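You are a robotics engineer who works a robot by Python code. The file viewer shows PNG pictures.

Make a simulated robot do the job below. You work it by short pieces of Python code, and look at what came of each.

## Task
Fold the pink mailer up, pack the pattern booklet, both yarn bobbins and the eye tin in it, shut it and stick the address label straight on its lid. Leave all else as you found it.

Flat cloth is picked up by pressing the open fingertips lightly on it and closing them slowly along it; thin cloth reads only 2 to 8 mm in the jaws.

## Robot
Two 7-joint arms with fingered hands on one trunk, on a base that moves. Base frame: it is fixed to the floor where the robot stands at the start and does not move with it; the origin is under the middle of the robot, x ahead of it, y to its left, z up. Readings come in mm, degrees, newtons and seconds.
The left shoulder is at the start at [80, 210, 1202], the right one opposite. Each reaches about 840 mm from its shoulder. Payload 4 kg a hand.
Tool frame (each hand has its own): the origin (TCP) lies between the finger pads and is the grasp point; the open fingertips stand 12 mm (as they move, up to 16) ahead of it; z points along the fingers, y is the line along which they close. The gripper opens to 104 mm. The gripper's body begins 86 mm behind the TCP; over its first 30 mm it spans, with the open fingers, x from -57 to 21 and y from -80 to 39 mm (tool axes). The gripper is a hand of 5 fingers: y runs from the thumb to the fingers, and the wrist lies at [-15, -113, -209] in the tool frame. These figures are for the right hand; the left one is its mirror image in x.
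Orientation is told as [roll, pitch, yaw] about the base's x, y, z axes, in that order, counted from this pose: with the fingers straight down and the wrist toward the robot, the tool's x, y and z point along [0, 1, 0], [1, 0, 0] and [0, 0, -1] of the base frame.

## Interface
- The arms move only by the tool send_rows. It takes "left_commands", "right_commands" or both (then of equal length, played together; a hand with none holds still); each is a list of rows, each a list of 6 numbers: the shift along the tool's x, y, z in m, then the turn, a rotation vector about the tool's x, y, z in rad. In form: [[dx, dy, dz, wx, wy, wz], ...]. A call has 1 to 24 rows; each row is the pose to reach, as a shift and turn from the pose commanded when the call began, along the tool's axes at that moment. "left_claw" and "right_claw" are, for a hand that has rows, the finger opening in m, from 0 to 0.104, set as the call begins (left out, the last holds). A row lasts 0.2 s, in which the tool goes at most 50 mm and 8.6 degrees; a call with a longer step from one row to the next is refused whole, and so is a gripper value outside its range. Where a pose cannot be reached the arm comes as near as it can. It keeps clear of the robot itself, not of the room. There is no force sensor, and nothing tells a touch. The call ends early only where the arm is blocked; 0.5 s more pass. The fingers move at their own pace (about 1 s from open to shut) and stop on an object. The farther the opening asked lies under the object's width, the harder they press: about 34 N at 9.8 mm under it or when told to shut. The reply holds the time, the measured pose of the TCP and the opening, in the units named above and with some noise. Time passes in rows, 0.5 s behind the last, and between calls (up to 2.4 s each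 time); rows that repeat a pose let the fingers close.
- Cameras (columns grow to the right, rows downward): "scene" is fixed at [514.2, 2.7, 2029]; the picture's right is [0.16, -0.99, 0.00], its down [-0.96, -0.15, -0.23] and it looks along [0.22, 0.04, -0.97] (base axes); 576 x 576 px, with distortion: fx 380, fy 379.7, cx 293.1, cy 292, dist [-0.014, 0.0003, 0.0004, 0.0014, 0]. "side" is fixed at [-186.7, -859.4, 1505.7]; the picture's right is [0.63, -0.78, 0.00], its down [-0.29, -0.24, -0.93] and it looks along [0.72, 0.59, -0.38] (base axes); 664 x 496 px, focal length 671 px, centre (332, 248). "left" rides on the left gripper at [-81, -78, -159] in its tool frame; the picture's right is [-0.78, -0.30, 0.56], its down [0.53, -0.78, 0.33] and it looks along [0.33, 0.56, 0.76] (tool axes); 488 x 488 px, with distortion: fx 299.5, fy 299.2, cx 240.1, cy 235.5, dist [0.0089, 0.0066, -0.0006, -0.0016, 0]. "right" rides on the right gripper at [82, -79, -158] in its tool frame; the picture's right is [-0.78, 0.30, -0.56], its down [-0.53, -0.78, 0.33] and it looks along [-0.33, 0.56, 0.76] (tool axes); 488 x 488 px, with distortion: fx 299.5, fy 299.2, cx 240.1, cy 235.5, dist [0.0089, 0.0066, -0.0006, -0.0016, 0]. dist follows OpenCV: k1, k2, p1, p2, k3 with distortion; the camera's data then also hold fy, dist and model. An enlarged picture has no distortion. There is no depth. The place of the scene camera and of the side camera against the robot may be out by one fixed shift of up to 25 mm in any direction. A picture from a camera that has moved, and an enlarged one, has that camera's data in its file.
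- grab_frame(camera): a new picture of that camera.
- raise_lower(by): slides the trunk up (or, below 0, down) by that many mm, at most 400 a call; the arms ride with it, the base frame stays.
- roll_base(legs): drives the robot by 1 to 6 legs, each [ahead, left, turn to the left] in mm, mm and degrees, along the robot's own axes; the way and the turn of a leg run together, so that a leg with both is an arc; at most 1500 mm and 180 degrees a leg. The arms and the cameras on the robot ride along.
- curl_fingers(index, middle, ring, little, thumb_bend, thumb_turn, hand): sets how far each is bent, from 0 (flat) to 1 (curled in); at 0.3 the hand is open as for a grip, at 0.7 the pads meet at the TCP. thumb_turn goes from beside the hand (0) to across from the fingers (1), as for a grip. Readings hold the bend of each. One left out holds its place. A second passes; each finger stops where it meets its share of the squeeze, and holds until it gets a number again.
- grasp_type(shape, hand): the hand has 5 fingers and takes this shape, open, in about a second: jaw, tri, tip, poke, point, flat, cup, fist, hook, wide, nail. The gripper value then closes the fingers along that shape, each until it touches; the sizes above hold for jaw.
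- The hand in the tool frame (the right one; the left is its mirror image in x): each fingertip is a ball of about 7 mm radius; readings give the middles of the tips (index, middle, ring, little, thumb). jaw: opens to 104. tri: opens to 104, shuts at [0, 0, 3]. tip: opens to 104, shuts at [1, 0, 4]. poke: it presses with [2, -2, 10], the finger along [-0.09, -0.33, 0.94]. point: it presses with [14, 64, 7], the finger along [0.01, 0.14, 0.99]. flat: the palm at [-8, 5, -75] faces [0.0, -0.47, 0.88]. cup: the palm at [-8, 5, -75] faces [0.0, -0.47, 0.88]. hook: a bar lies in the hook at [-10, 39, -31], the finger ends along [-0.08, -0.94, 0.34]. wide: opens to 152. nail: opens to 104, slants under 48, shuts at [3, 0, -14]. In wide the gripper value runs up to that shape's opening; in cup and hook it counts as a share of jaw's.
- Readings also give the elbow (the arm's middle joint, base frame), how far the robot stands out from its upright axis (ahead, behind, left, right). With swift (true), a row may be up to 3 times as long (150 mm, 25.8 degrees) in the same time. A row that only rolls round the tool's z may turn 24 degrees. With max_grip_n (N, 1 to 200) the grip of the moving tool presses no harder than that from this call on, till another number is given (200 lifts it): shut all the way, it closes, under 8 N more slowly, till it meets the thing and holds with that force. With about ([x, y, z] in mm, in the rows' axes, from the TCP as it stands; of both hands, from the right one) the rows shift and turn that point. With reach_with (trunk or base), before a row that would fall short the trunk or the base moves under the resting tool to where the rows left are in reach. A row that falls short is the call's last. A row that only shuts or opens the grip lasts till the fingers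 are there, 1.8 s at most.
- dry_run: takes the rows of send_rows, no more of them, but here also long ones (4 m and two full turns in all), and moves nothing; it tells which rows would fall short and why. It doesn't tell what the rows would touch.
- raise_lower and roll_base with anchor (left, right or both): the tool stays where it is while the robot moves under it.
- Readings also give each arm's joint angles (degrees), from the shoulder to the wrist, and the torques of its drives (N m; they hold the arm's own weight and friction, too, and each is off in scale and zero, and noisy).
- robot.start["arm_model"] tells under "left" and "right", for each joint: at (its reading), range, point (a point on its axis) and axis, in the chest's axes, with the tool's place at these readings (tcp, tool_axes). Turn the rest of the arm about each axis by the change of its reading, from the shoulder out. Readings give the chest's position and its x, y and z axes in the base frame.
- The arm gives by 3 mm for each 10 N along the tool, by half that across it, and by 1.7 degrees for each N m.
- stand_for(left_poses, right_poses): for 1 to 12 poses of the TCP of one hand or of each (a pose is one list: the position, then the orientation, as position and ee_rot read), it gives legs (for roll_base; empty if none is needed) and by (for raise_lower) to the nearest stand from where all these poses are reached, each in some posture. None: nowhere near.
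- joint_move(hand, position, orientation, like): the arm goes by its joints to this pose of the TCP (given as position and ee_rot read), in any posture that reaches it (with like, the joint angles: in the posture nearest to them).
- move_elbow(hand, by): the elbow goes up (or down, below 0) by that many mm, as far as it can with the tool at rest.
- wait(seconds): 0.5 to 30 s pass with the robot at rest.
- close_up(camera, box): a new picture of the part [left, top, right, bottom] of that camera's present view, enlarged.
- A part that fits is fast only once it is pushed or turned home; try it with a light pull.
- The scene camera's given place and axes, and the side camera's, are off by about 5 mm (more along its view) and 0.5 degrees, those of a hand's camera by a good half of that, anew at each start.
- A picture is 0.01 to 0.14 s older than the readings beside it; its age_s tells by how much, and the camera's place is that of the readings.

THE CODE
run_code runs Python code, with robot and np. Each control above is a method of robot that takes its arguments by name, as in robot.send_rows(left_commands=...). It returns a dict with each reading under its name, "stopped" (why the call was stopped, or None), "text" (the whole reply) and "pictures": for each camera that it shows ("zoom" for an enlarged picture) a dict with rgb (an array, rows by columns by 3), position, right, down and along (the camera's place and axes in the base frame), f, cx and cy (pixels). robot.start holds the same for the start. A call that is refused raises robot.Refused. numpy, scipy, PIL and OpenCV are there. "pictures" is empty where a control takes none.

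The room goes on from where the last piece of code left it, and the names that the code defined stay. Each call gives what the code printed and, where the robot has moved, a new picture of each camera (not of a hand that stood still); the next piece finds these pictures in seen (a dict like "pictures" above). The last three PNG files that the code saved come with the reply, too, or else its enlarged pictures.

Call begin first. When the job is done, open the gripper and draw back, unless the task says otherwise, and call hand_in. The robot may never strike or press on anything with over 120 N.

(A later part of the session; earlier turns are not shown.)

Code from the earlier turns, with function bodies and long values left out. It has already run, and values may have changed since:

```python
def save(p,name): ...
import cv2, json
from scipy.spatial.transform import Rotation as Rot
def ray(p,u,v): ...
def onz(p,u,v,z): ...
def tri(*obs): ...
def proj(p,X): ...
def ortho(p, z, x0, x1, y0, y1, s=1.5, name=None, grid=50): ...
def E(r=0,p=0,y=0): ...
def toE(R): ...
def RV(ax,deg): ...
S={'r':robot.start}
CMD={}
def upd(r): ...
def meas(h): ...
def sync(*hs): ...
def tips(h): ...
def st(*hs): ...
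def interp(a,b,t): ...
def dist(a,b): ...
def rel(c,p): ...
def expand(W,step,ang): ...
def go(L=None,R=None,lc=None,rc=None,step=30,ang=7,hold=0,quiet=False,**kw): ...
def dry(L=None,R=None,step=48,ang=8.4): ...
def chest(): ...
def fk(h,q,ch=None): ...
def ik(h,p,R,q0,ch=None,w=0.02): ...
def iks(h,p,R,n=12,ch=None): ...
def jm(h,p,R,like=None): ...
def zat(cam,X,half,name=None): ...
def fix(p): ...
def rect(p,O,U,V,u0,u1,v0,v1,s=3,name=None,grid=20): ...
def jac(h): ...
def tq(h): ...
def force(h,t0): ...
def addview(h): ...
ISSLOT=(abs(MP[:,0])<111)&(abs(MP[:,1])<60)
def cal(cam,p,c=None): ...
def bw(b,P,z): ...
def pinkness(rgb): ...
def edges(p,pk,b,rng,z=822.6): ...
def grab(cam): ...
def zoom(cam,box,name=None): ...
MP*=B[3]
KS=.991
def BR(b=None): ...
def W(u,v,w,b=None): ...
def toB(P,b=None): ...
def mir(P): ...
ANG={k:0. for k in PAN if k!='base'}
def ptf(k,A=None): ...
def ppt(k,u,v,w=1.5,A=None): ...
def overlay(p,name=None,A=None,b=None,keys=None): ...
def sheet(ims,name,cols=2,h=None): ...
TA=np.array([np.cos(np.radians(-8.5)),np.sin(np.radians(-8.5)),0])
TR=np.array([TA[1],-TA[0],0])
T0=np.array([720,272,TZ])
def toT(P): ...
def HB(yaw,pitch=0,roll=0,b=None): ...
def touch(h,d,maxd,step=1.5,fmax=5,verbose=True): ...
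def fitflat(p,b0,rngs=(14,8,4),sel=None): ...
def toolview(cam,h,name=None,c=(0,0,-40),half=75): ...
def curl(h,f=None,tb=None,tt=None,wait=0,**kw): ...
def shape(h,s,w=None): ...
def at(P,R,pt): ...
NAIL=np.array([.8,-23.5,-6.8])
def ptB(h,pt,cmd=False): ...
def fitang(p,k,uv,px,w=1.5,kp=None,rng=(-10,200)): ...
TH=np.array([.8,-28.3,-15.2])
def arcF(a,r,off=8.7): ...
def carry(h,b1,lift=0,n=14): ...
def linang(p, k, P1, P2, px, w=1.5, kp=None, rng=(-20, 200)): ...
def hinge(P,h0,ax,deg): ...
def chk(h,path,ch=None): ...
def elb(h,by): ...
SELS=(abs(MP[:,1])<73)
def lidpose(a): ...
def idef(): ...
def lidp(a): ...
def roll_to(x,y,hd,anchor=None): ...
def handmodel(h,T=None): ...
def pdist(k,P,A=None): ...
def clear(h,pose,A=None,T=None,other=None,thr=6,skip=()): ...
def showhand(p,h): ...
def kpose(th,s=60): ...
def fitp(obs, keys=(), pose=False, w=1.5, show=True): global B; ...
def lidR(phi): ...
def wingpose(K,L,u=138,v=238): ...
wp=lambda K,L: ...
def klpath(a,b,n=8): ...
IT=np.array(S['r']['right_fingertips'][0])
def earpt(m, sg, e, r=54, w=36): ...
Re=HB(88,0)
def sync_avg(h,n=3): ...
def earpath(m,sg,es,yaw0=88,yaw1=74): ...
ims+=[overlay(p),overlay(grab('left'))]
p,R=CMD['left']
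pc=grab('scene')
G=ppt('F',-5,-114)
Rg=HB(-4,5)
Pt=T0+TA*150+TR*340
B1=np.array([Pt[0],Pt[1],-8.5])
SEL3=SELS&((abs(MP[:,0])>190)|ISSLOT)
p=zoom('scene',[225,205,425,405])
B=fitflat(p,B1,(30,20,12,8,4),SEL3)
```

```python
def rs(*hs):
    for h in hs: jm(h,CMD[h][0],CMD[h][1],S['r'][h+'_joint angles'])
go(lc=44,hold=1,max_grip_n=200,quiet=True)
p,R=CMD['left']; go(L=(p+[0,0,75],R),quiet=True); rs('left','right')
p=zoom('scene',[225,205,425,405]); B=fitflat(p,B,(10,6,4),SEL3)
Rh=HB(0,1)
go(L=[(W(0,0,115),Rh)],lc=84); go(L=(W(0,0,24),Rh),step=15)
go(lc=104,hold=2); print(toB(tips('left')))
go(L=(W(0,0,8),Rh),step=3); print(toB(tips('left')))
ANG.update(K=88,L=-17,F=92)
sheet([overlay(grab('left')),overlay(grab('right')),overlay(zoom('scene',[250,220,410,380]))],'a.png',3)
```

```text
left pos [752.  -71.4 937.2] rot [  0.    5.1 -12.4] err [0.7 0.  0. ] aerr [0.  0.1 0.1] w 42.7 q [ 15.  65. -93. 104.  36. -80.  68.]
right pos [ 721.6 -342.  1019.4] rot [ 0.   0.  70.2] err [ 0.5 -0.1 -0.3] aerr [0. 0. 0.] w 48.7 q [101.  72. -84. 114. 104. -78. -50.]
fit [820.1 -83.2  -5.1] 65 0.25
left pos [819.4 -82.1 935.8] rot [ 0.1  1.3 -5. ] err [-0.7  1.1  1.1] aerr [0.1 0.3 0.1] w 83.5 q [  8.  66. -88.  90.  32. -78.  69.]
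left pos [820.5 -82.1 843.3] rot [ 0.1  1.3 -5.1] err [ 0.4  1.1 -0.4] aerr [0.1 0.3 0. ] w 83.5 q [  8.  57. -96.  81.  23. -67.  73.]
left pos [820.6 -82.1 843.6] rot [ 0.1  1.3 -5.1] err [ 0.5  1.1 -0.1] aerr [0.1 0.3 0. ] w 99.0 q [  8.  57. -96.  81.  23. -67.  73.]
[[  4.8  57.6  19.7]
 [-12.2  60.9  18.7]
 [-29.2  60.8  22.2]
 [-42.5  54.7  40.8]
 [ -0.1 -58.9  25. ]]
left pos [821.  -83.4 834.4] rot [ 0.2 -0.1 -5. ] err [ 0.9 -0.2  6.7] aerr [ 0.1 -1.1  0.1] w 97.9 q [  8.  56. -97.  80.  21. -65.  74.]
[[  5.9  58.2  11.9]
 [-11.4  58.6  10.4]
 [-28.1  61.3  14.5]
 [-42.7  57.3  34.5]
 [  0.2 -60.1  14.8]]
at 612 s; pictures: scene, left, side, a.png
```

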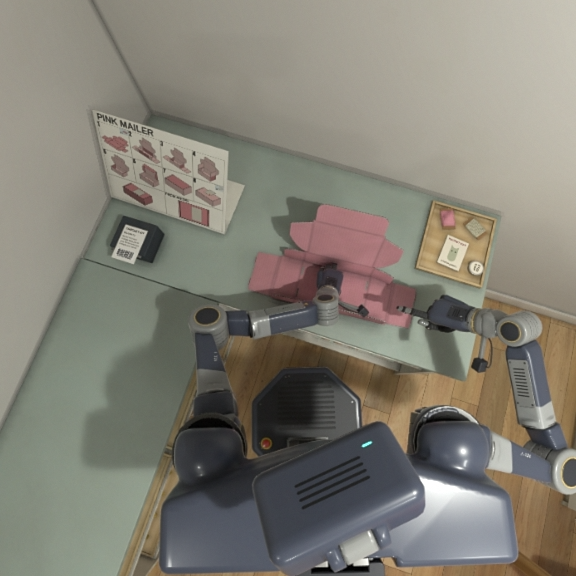

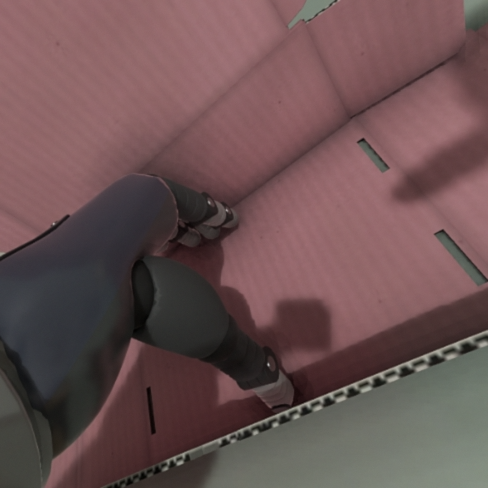

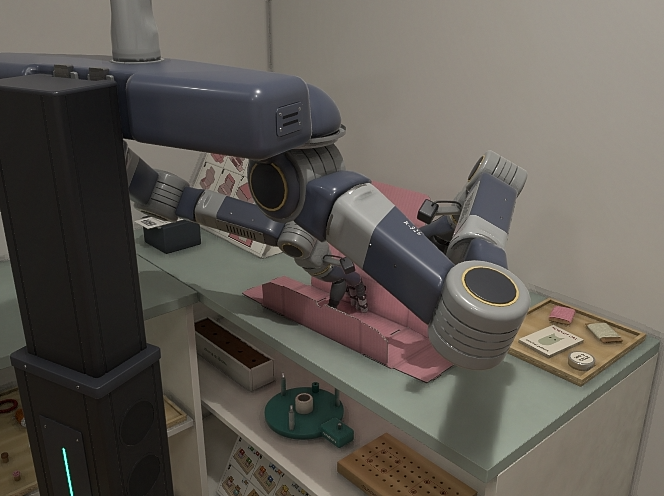

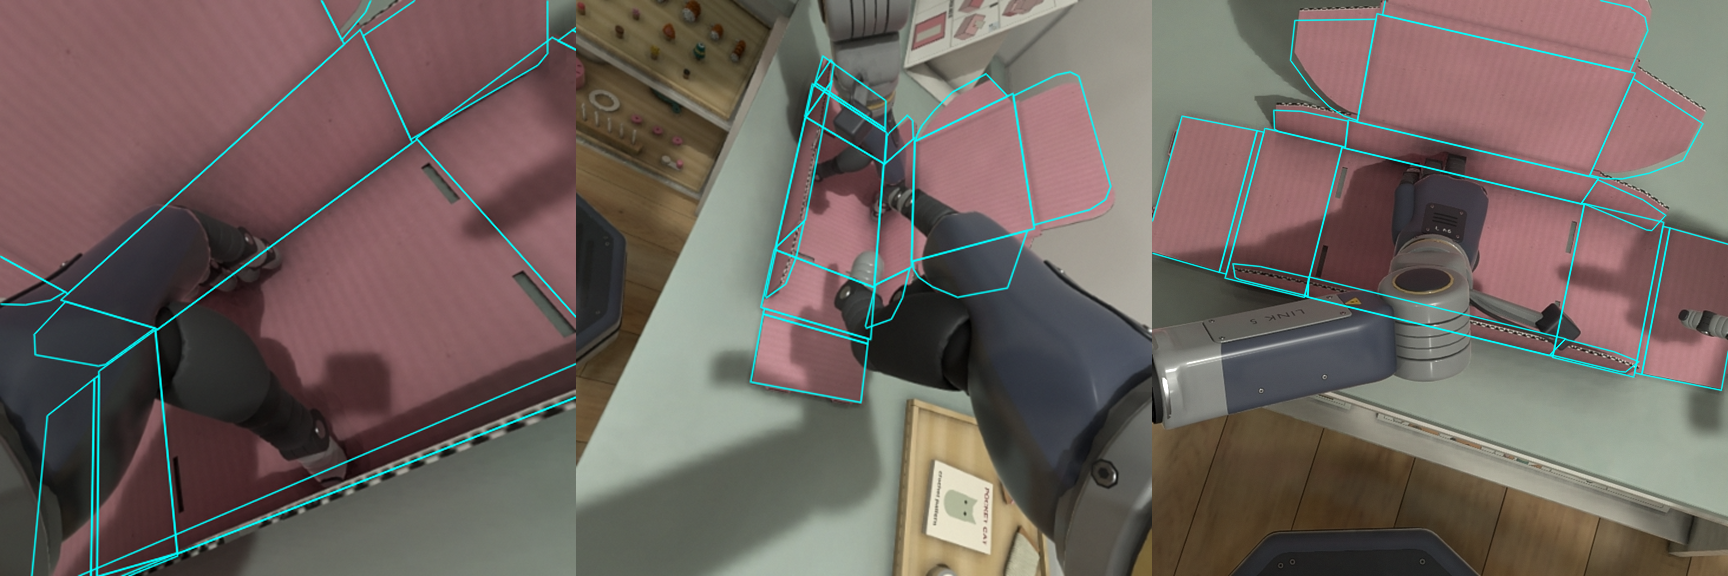

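```python
go(L=(W(0,0,7),HB(0,-2)),step=3,ang=1); print(toB(tips('left'))[[1,4]])
ANG.update(K=84,L=-17)
def earpath(m,sg,es,w=20,r=55,yaw0=88,yaw1=76,pit=5):
    tp=IT if m==1 else ITL
    return [at(W(*earpt(m,sg,e,r,w)),HB(m*(np.interp(e,[30,110],[yaw0,yaw1]) if sg==1 else yaw0),pit),tp) for e in es]
for sg,k in ((1,'ker'),(-1,'fer')):
  for e in (0,90,125): print(clear('right',earpath(1,sg,[e],20 if sg==1 else 15)[0],{**ANG,k:e},other=CMD['left']))
go(R=[at(W(230,90,90),HB(88,5),IT),at(W(200,92,22),HB(88,5),IT)]+earpath(1,1,[-10]))
go(R=earpath(1,1,range(0,51,5)))
ANG['ker']=50; p=zoom('scene',[320,240,420,340]); b0=B.copy(); sheet([overlay(p),overlay(grab('left'))],'a.png')
```

```text
left pos [821.5 -83.1 832. ] rot [ 0.  -2.7 -5. ] err [1.4 0.1 5.3] aerr [-0.1 -0.7  0.1] w 98.8 q [  8.  55. -98.  81.  16. -64.  77.]
[[-11.9  60.5  12.1]
 [ -0.1 -59.6   9.6]]
ker:idx -6
ker:idx 0
ker:idx 2
fer:idx -0
fer:idx 1, or:idx 6
base:idx 6, fer:idx 1
right pos [ 892.6 -348.8  828.2] rot [ 0.   4.9 82.6] err [-0.1  0.4  1.3] aerr [ 0.1 -0.  -0.3] w 48.7 q [ 60.  60. -86.  55.  96. -71. -85.]
right pos [ 832.6 -333.2  827.1] rot [ 0.   4.8 80.1] err [-1.5  0.6  0.2] aerr [ 0.2 -0.   0.2] w 52.4 q [ 73.  58. -94.  74.  91. -67. -75.]
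at 620 s; pictures: scene, right, side, a.png
```

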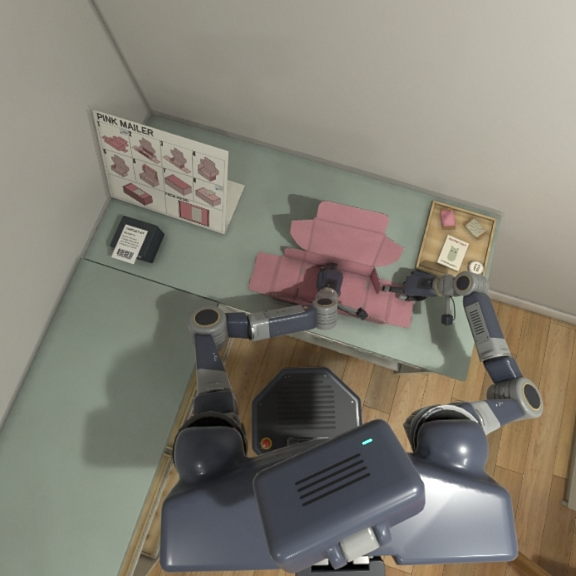

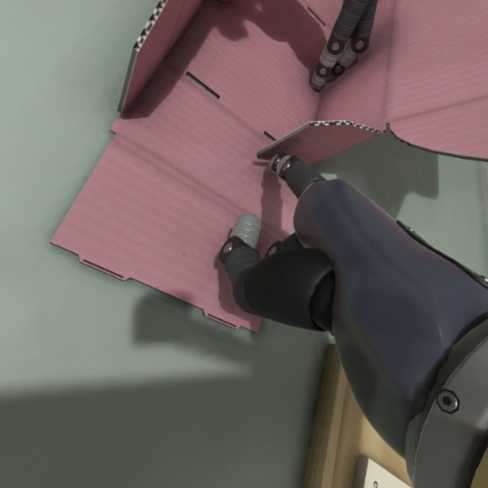

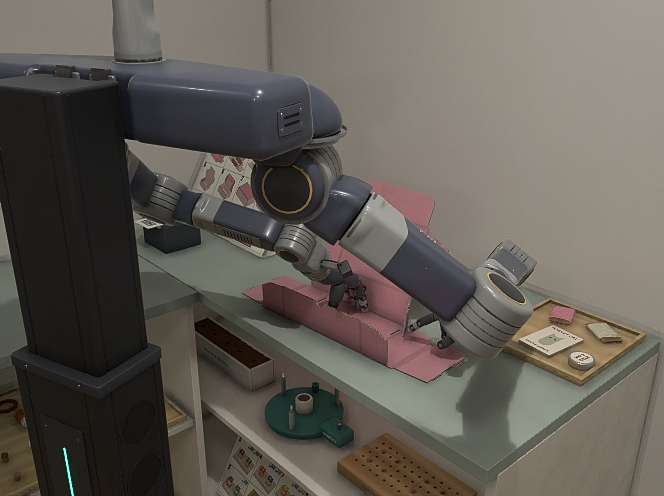

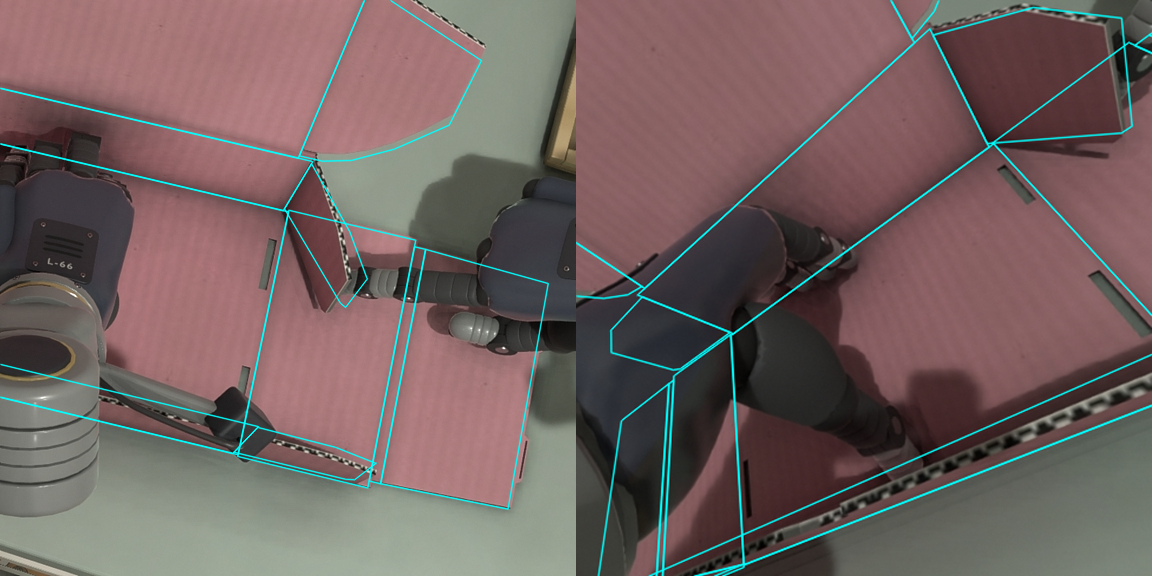

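```python
go(R=earpath(1,1,range(55,121,5),r=50,w=22),hold=1)
ANG['ker']=125; ims=[overlay(zoom('scene',[320,240,420,340])),overlay(grab('left'))]
go(R=earpath(1,1,range(112,50,-8),r=50,w=22)); ANG['ker']=85
p=zoom('scene',[320,240,420,340]); pl=grab('left'); ims+=[overlay(p),overlay(pl)]; sheet(ims,'a.png',2)
```

```text
right pos [ 812.9 -271.   828.4] rot [ 0.1  4.8 70.7] err [-0.3  0.4 -0.5] aerr [ 0.2  0.  -0.2] w 47.4 q [  75.   55. -100.   87.   80.  -58.  -52.]
right pos [ 833.7 -328.3  827.9] rot [-0.3  4.9 79.1] err [ 0.6 -1.5 -1. ] aerr [ 0.  -0.3  0.2] w 48.1 q [ 74.  58. -95.  76.  91. -66. -73.]
at 627 s; pictures: scene, right, side, a.png
```

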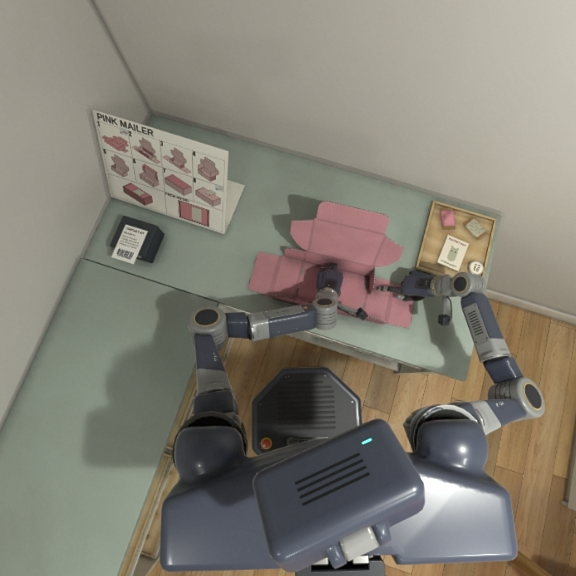

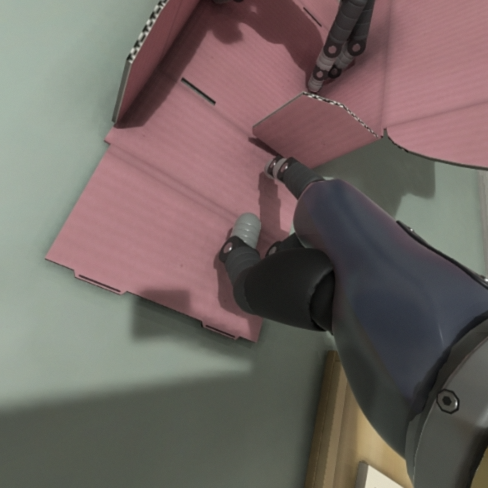

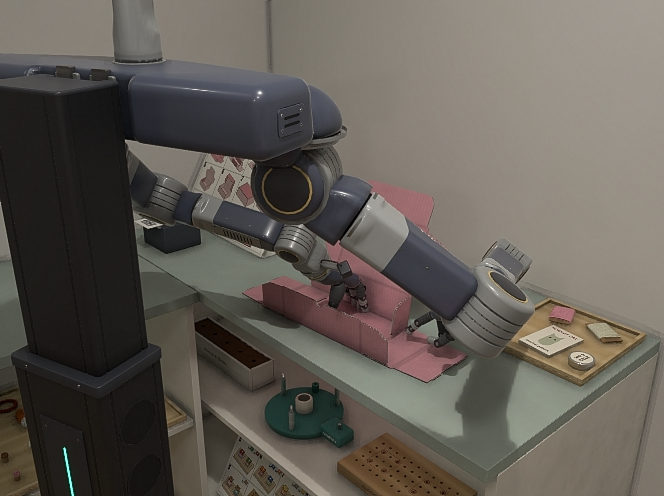

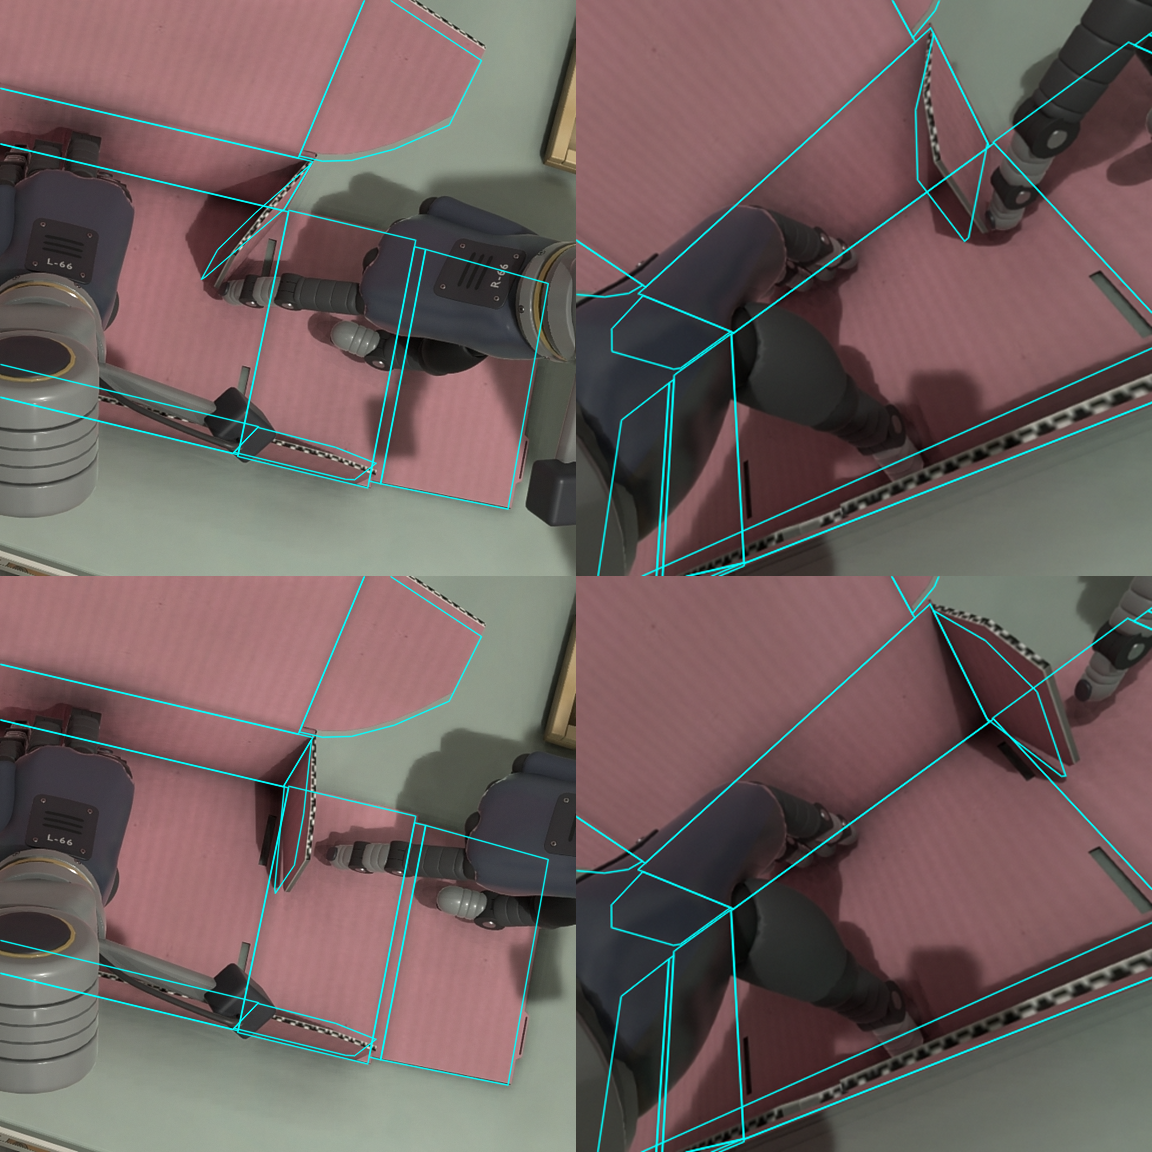

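```python
go(R=earpath(1,1,list(range(64,127,8))+[128],r=50,w=22),hold=1,quiet=True)
go(R=earpath(1,1,range(120,50,-10),r=50,w=22),quiet=True)
go(R=[at(W(205,20,25),HB(88,5),IT),at(W(205,-88,20),HB(88,5),IT)]+earpath(1,-1,[-8],w=15,r=52))
go(R=earpath(1,-1,range(0,41,5),w=15,r=52))
ANG['fer']=42; p=zoom('scene',[310,250,410,350]); sheet([overlay(p),overlay(grab('right'))],'a.png')
```

```text
right pos [ 717.6 -331.2  821.7] rot [ 0.1  5.3 82.8] err [-0.5 -0.1 -0.2] aerr [-0.3  0.1 -0.1] w 49.1 q [  98.   55. -109.   96.   83.  -67.  -74.]
right pos [ 762.5 -329.8  822.9] rot [ 0.1  5.3 82.9] err [1.5 0.5 1. ] aerr [-0.3  0.1  0. ] w 54.2 q [  88.   55. -102.   88.   86.  -67.  -74.]
at 636 s; pictures: scene, right, side, a.png
```

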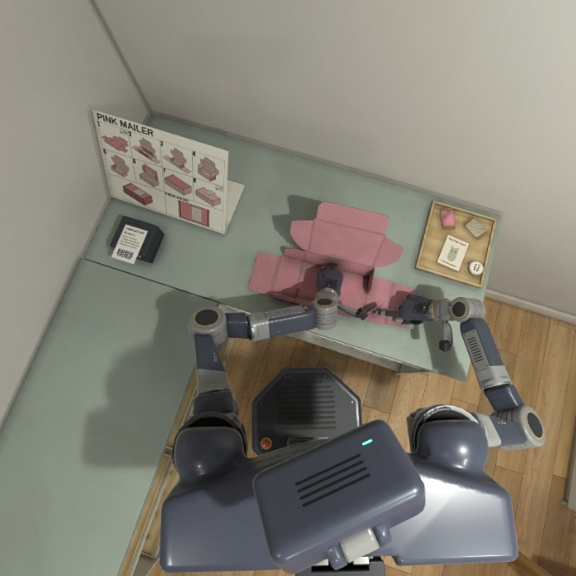

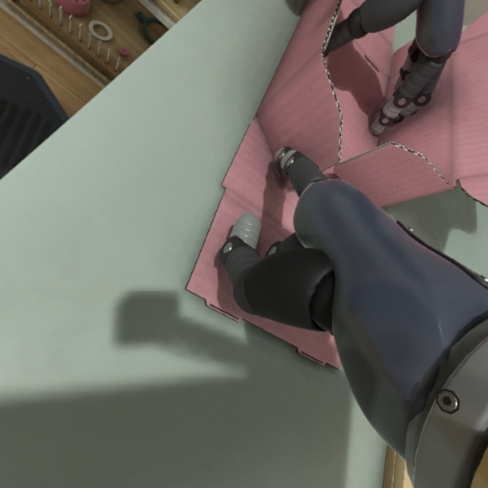

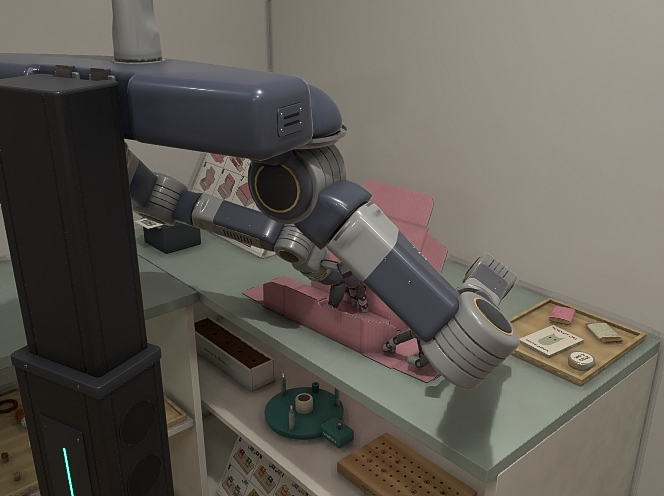

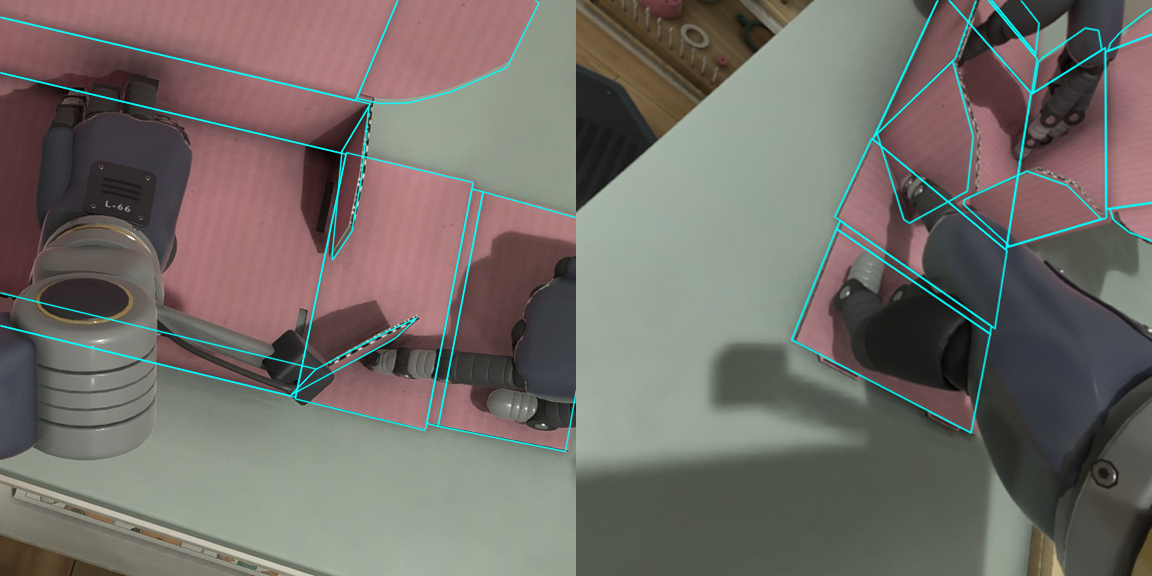

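```python
go(R=earpath(1,-1,list(range(45,126,5))+[128],w=17,r=50),hold=1)
ANG['fer']=125; ims=[overlay(zoom('scene',[310,250,410,350])),overlay(grab('left'))]
go(R=earpath(1,-1,range(120,50,-10),w=17,r=50)+[at(W(190,-30,30),HB(88,5),IT)]); ANG['fer']=85
p=zoom('scene',[310,250,410,350]); pl=grab('left'); ims+=[overlay(p),overlay(pl)]; sheet(ims,'a.png',2)
```

```text
right pos [ 785.  -264.9  823.1] rot [ 0.1  4.9 82.7] err [-0.5 -2.  -0.8] aerr [ 0.1  0.1 -0.2] w 52.7 q [  76.   53. -100.   88.   82.  -64.  -63.]
right pos [ 772.4 -364.8  836.9] rot [ 0.1  5.  82.9] err [ 0.5  0.5 -0. ] aerr [0.  0.1 0. ] w 48.6 q [ 88.  58. -99.  85.  90. -71. -79.]
at 643 s; pictures: scene, right, side, a.png
```

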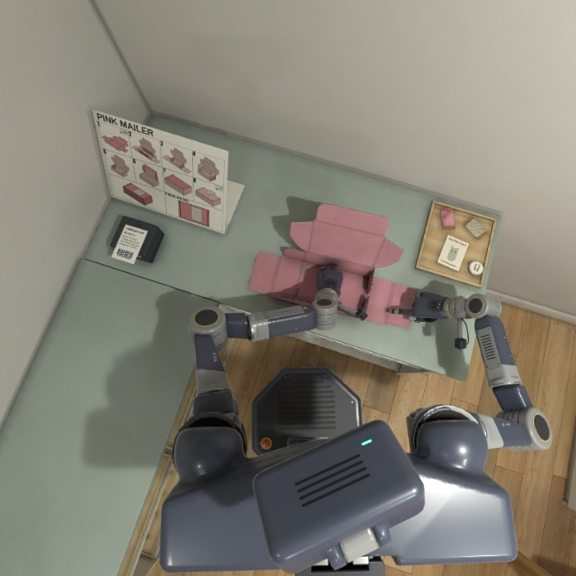

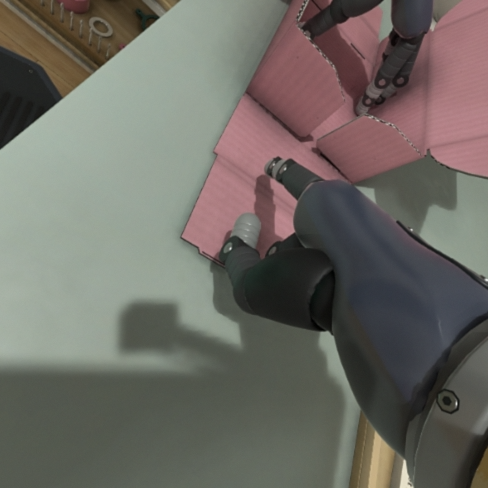

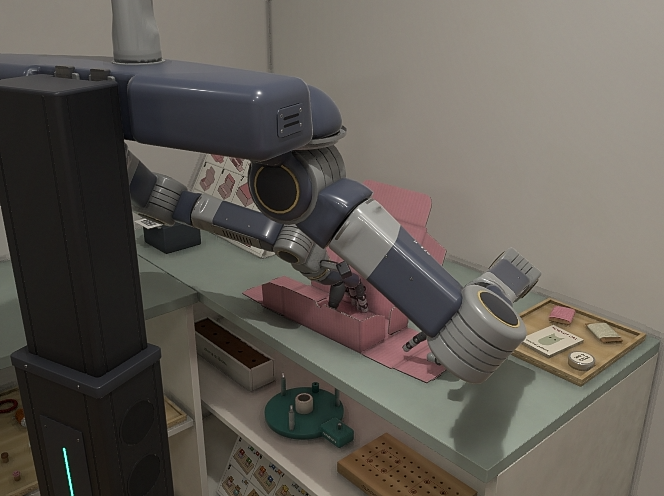

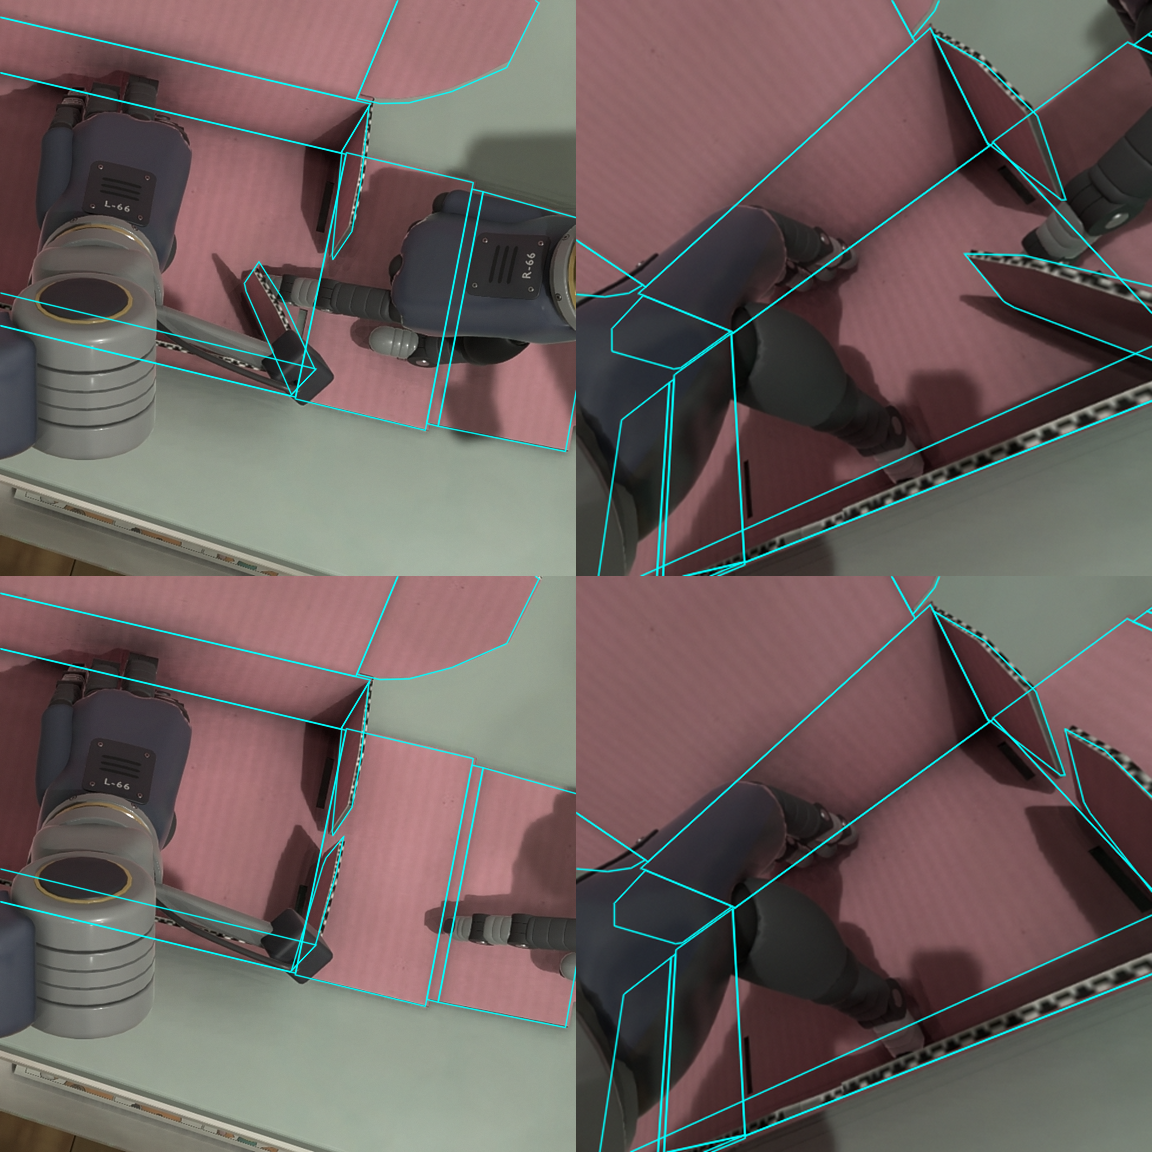

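```python
go(L=(W(0,0,24),HB(0,-2)),step=6,quiet=True); go(lc=88,hold=1,quiet=True)
go(L=[(W(-45,-3,24),HB(0,-1.5)),(W(-45,-3,7),HB(0,-1.5))],step=5); print(toB(tips('left'))[[1,4]])
go(R=at(W(200,0,110),HB(88,0),IT),quiet=True)
shape('right','nail',40); curl('right',f=[.92,None,None,None],wait=.5)
p=zoom('scene',[225,205,425,405]); B=fitflat(p,B,(8,4),SEL3)
Rn=HB(90,2)
go(R=[at(W(273,0,60),Rn,NAIL),at(W(273,0,4),Rn,NAIL)])
touch('right',[0,0,-1],10,step=1,fmax=2.5); w0=ptB('right',NAIL,1)[2]; print(ptB('right',NAIL),w0)
ANG.update(K=89,L=-17,ker=84,fer=85)
ims=[]
for u,w in [(265,w0),(261,w0),(260.5,w0+4),(260,w0+9),(259,w0+16)]:
    go(R=at(W(u,0,w),Rn,NAIL),quiet=True,step=2); print(ptB('right',NAIL),S['r']['right_fingertips'][4])
ims.append(overlay(zat('right',W(250,0,10),110))); ims.append(overlay(zat('side',W(230,0,10),45)))
sheet(ims,'a.png')
```

```text
left pos [822.4 -38.4 833.1] rot [-0.2 -1.3 -5. ] err [ 1.2 -0.3  6.4] aerr [-0.2  0.2  0.1] w 88.6 q [  18.   56. -101.   85.   19.  -61.   73.]
[[-56.5  49.3  10.1]
 [-44.8 -55.2   8.7]]
right nail [[1.4, 26.9, -13.4], [-9.7, -3.8, -46.8], [-25.1, -7.6, -55.5], [-35.7, -7.8, -61.5], [1.3, -28.5, -14.0]]
right [0.92, 0.93, 0.95, 0.96, 0.42, 1.0] [[4.4, -15.7, -42.4], [-9.7, -3.8, -46.8], [-25.1, -7.6, -55.5], [-35.7, -7.8, -61.5], [1.3, -28.5, -14.0]]
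fit [821.7 -83.9  -5.3] 64 0.23
right pos [ 800.6 -333.6  815. ] rot [ 0.3  2.  85. ] err [ 0.9 -0.9 -1.1] aerr [0.  0.3 0.2] w 16.8 q [ 79.  54. -96.  76.  92. -69. -82.]
right touch after 6.5 f [-2.7 -2.4  8.6] cmd [249.8   0.8 -10.1] meas [251.7   0.1  -7.5]
[274.9  -0.6   0.1] -2.5
[267.4   0.1  -0.8] [1.3, -28.5, -14.0]
[263.3   0.1   0.7] [0.5, -29.5, -14.7]
[263.6   1.1   1.6] [0.6, -30.5, -14.0]
[262.5   1.5   3.9] [0.6, -30.5, -14.0]
[259.9   1.2  12.4] [0.6, -30.5, -14.0]
at 665 s; pictures: scene, right, left, side, a.png
```

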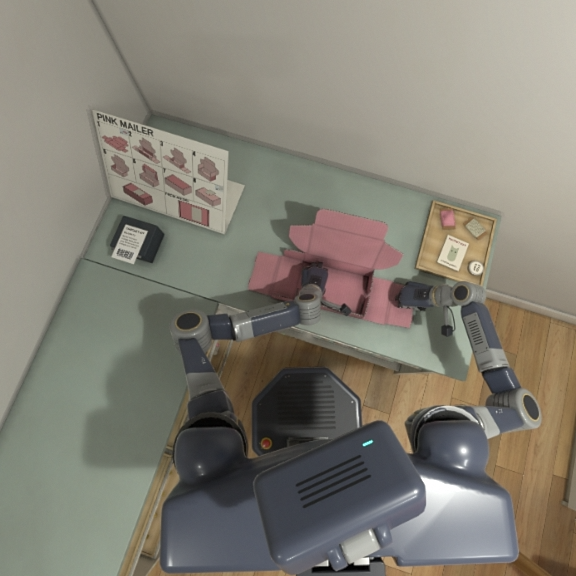

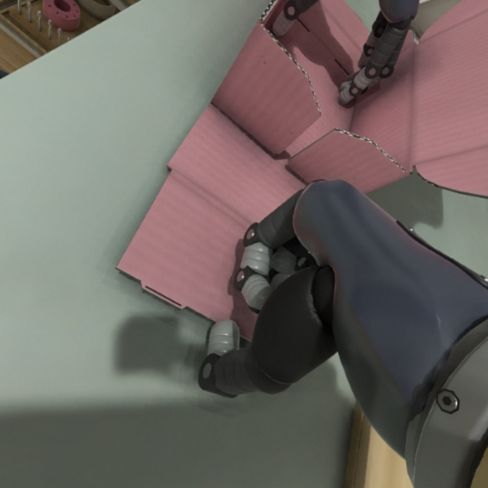

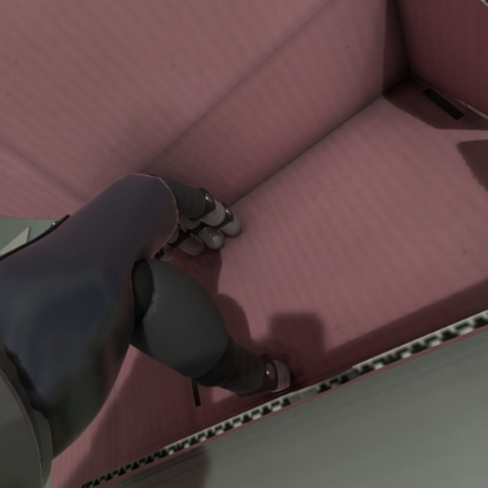

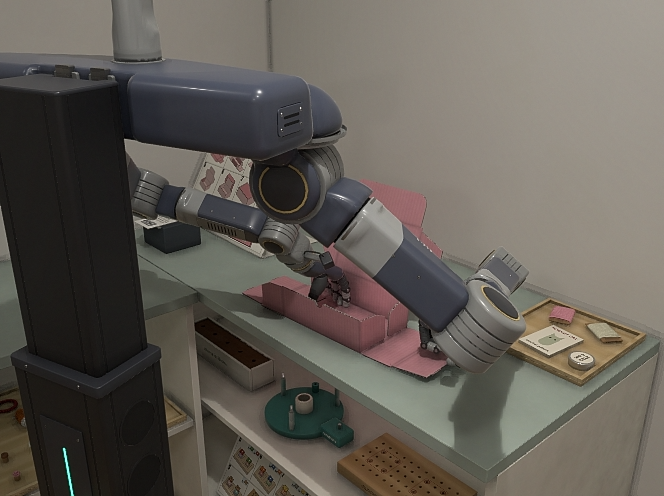

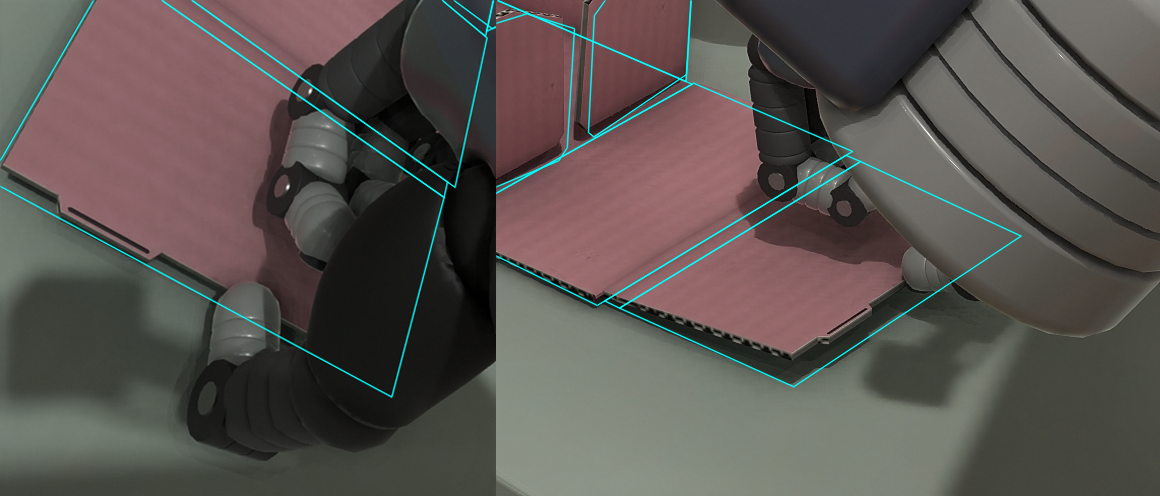

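```python
def nailarc(m,b,pre=4.5):
    b=np.radians(b); return (m*(186.8+6.4*np.cos(b/2)+(70.9-pre)*np.cos(b)),0,1.0+6.4*np.sin(b/2)+(70.9-pre)*np.sin(b))
go(R=[at(W(*nailarc(1,b)),Rn,NAIL) for b in range(13,46,4)]); ANG.update(sr=22,ir=23)
ims=[overlay(zat('side',W(210,0,30),55))]
go(R=[at(W(*nailarc(1,b)),Rn,NAIL) for b in range(49,78,4)]); ANG.update(sr=38,ir=39)
ims+=[overlay(zat('side',W(210,0,30),55))]; print(S['r']['right_fingertips'][4])
go(R=[at(W(245,0,66),Rn,NAIL),at(W(285,0,60),Rn,NAIL)],step=8); ANG.update(sr=10,ir=10)
ims+=[overlay(zat('side',W(210,0,30),55)),overlay(grab('right'))]; sheet(ims,'a.png')
```

```text
right pos [ 803.6 -303.   862.5] rot [ 0.1  2.3 84.8] err [ 0.9 -3.5  0. ] aerr [-0.3  0.1  0.1] w 18.1 q [ 77.  58. -95.  85.  92. -70. -72.]
right pos [ 806.7 -266.8  884.6] rot [ 0.1  2.3 84.9] err [ 1.  -0.1  2.8] aerr [-0.3  0.1  0.2] w 16.3 q [ 73.  60. -94.  88.  91. -69. -64.]
[1.3, -27.7, -15.0]
right pos [ 798.6 -345.7  871.4] rot [ 0.2  2.  85. ] err [ 0.  -1.1 -0.7] aerr [0.  0.2 0.2] w 16.3 q [ 82.  60. -93.  83.  95. -74. -78.]
at 672 s; pictures: scene, right, side, a.png
```

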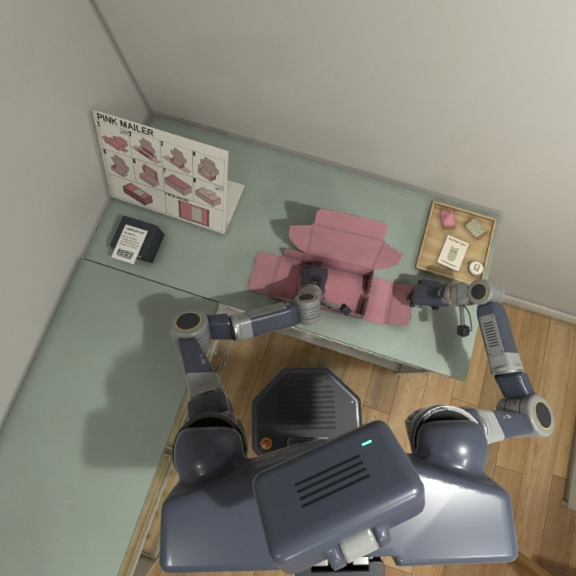

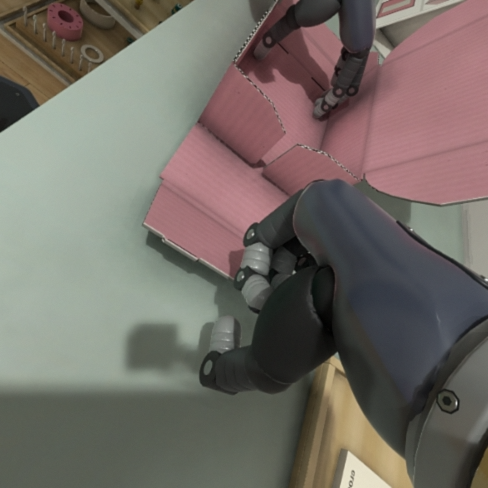

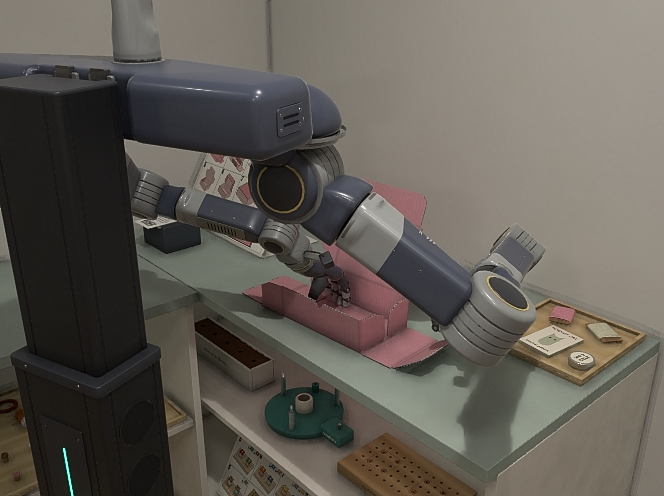

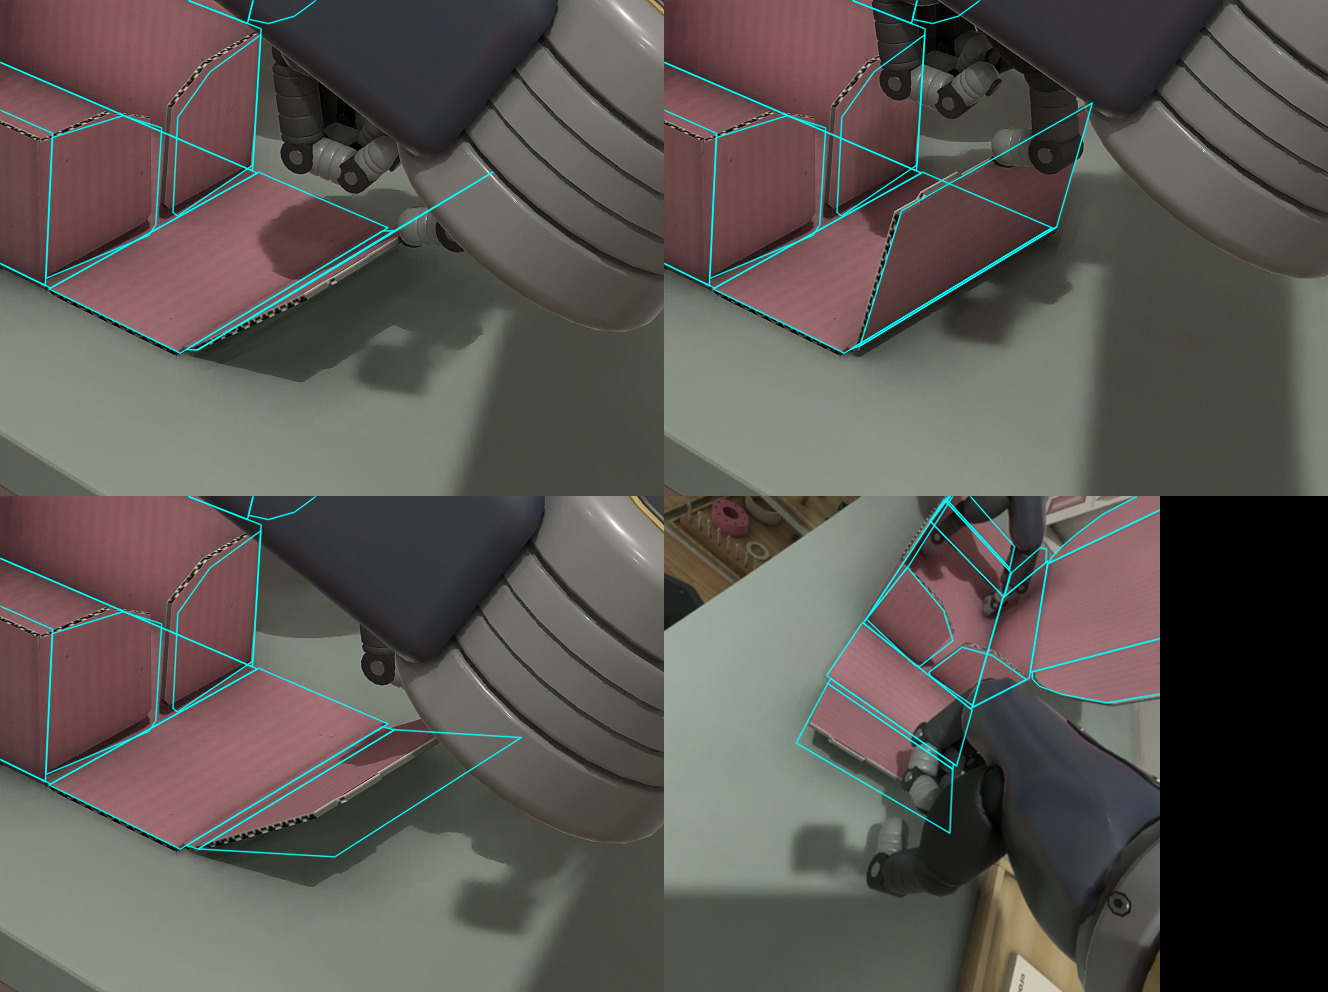

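```python
def sideA(m,al,be):
    s='r' if m==1 else 'l'; return {'o'+s:al,'s'+s:be/2,'i'+s:be/2}
def sidept(m,al,be,rho=50,off=8.8,v=0):
    s='r' if m==1 else 'l'; return ppt('i'+s,m*(195+rho/KS),v/KS,1.5-off,{**ANG,**sideA(m,al,be)})
ABS=[(0,35),(5,42),(10,48),(16,53),(22,58),(31,62),(40,66),(50,70),(60,74),(68,78)]
def forkpose(m,al,be): return at(W(*sidept(m,al,be)),HB(90*m,np.interp(al,[0,30],[0,-20])),TH*[m,1,1])
for ab in ABS[::3]: print(ab,clear('right',forkpose(1,*ab),{**ANG,**sideA(1,*ab)},other=CMD['left']))
go(R=[at(W(290,0,20),HB(90,0),TH),at(W(262,0,18),HB(90,0),TH),forkpose(1,*ABS[0])],step=10)
go(R=[forkpose(1,*ab) for ab in ABS[1:7]],step=6); ANG.update(sideA(1,40,66))
ims=[overlay(zat('side',W(150,0,50),60))]
go(R=[forkpose(1,*ab) for ab in ABS[7:]],step=6); ANG.update(sideA(1,68,78))
ims+=[overlay(zat('side',W(150,0,50),60)),overlay(grab('left')),overlay(zoom('scene',[310,250,410,350]))]; sheet(ims,'a.png')
```

```text
(0, 35) ir:thumb -7
(16, 53) ir:thumb -3
(40, 66) ir:thumb -1
(68, 78) ir:thumb -1
right pos [ 803.2 -293.3  829.4] rot [-0.2  0.  84.8] err [-0.   0.4 -0. ] aerr [-0.  -0.2  0.1] w 15.8 q [ 77.  54. -96.  80.  91. -68. -77.]
right pos [ 810.  -218.6  920.3] rot [  0.  -19.9  84.7] err [-0.2 -0.8 -0.1] aerr [-0.1  0.  -0. ] w 16.3 q [ 76.  51. -86.  86. 105. -70. -76.]
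right pos [ 816.2 -154.5  926.5] rot [  0.  -19.8  84.7] err [ 0.1 -0.1  0.5] aerr [-0.2  0.  -0. ] w 16.1 q [ 68.  51. -87.  88. 102. -62. -68.]
at 683 s; pictures: scene, right, side, a.png
```

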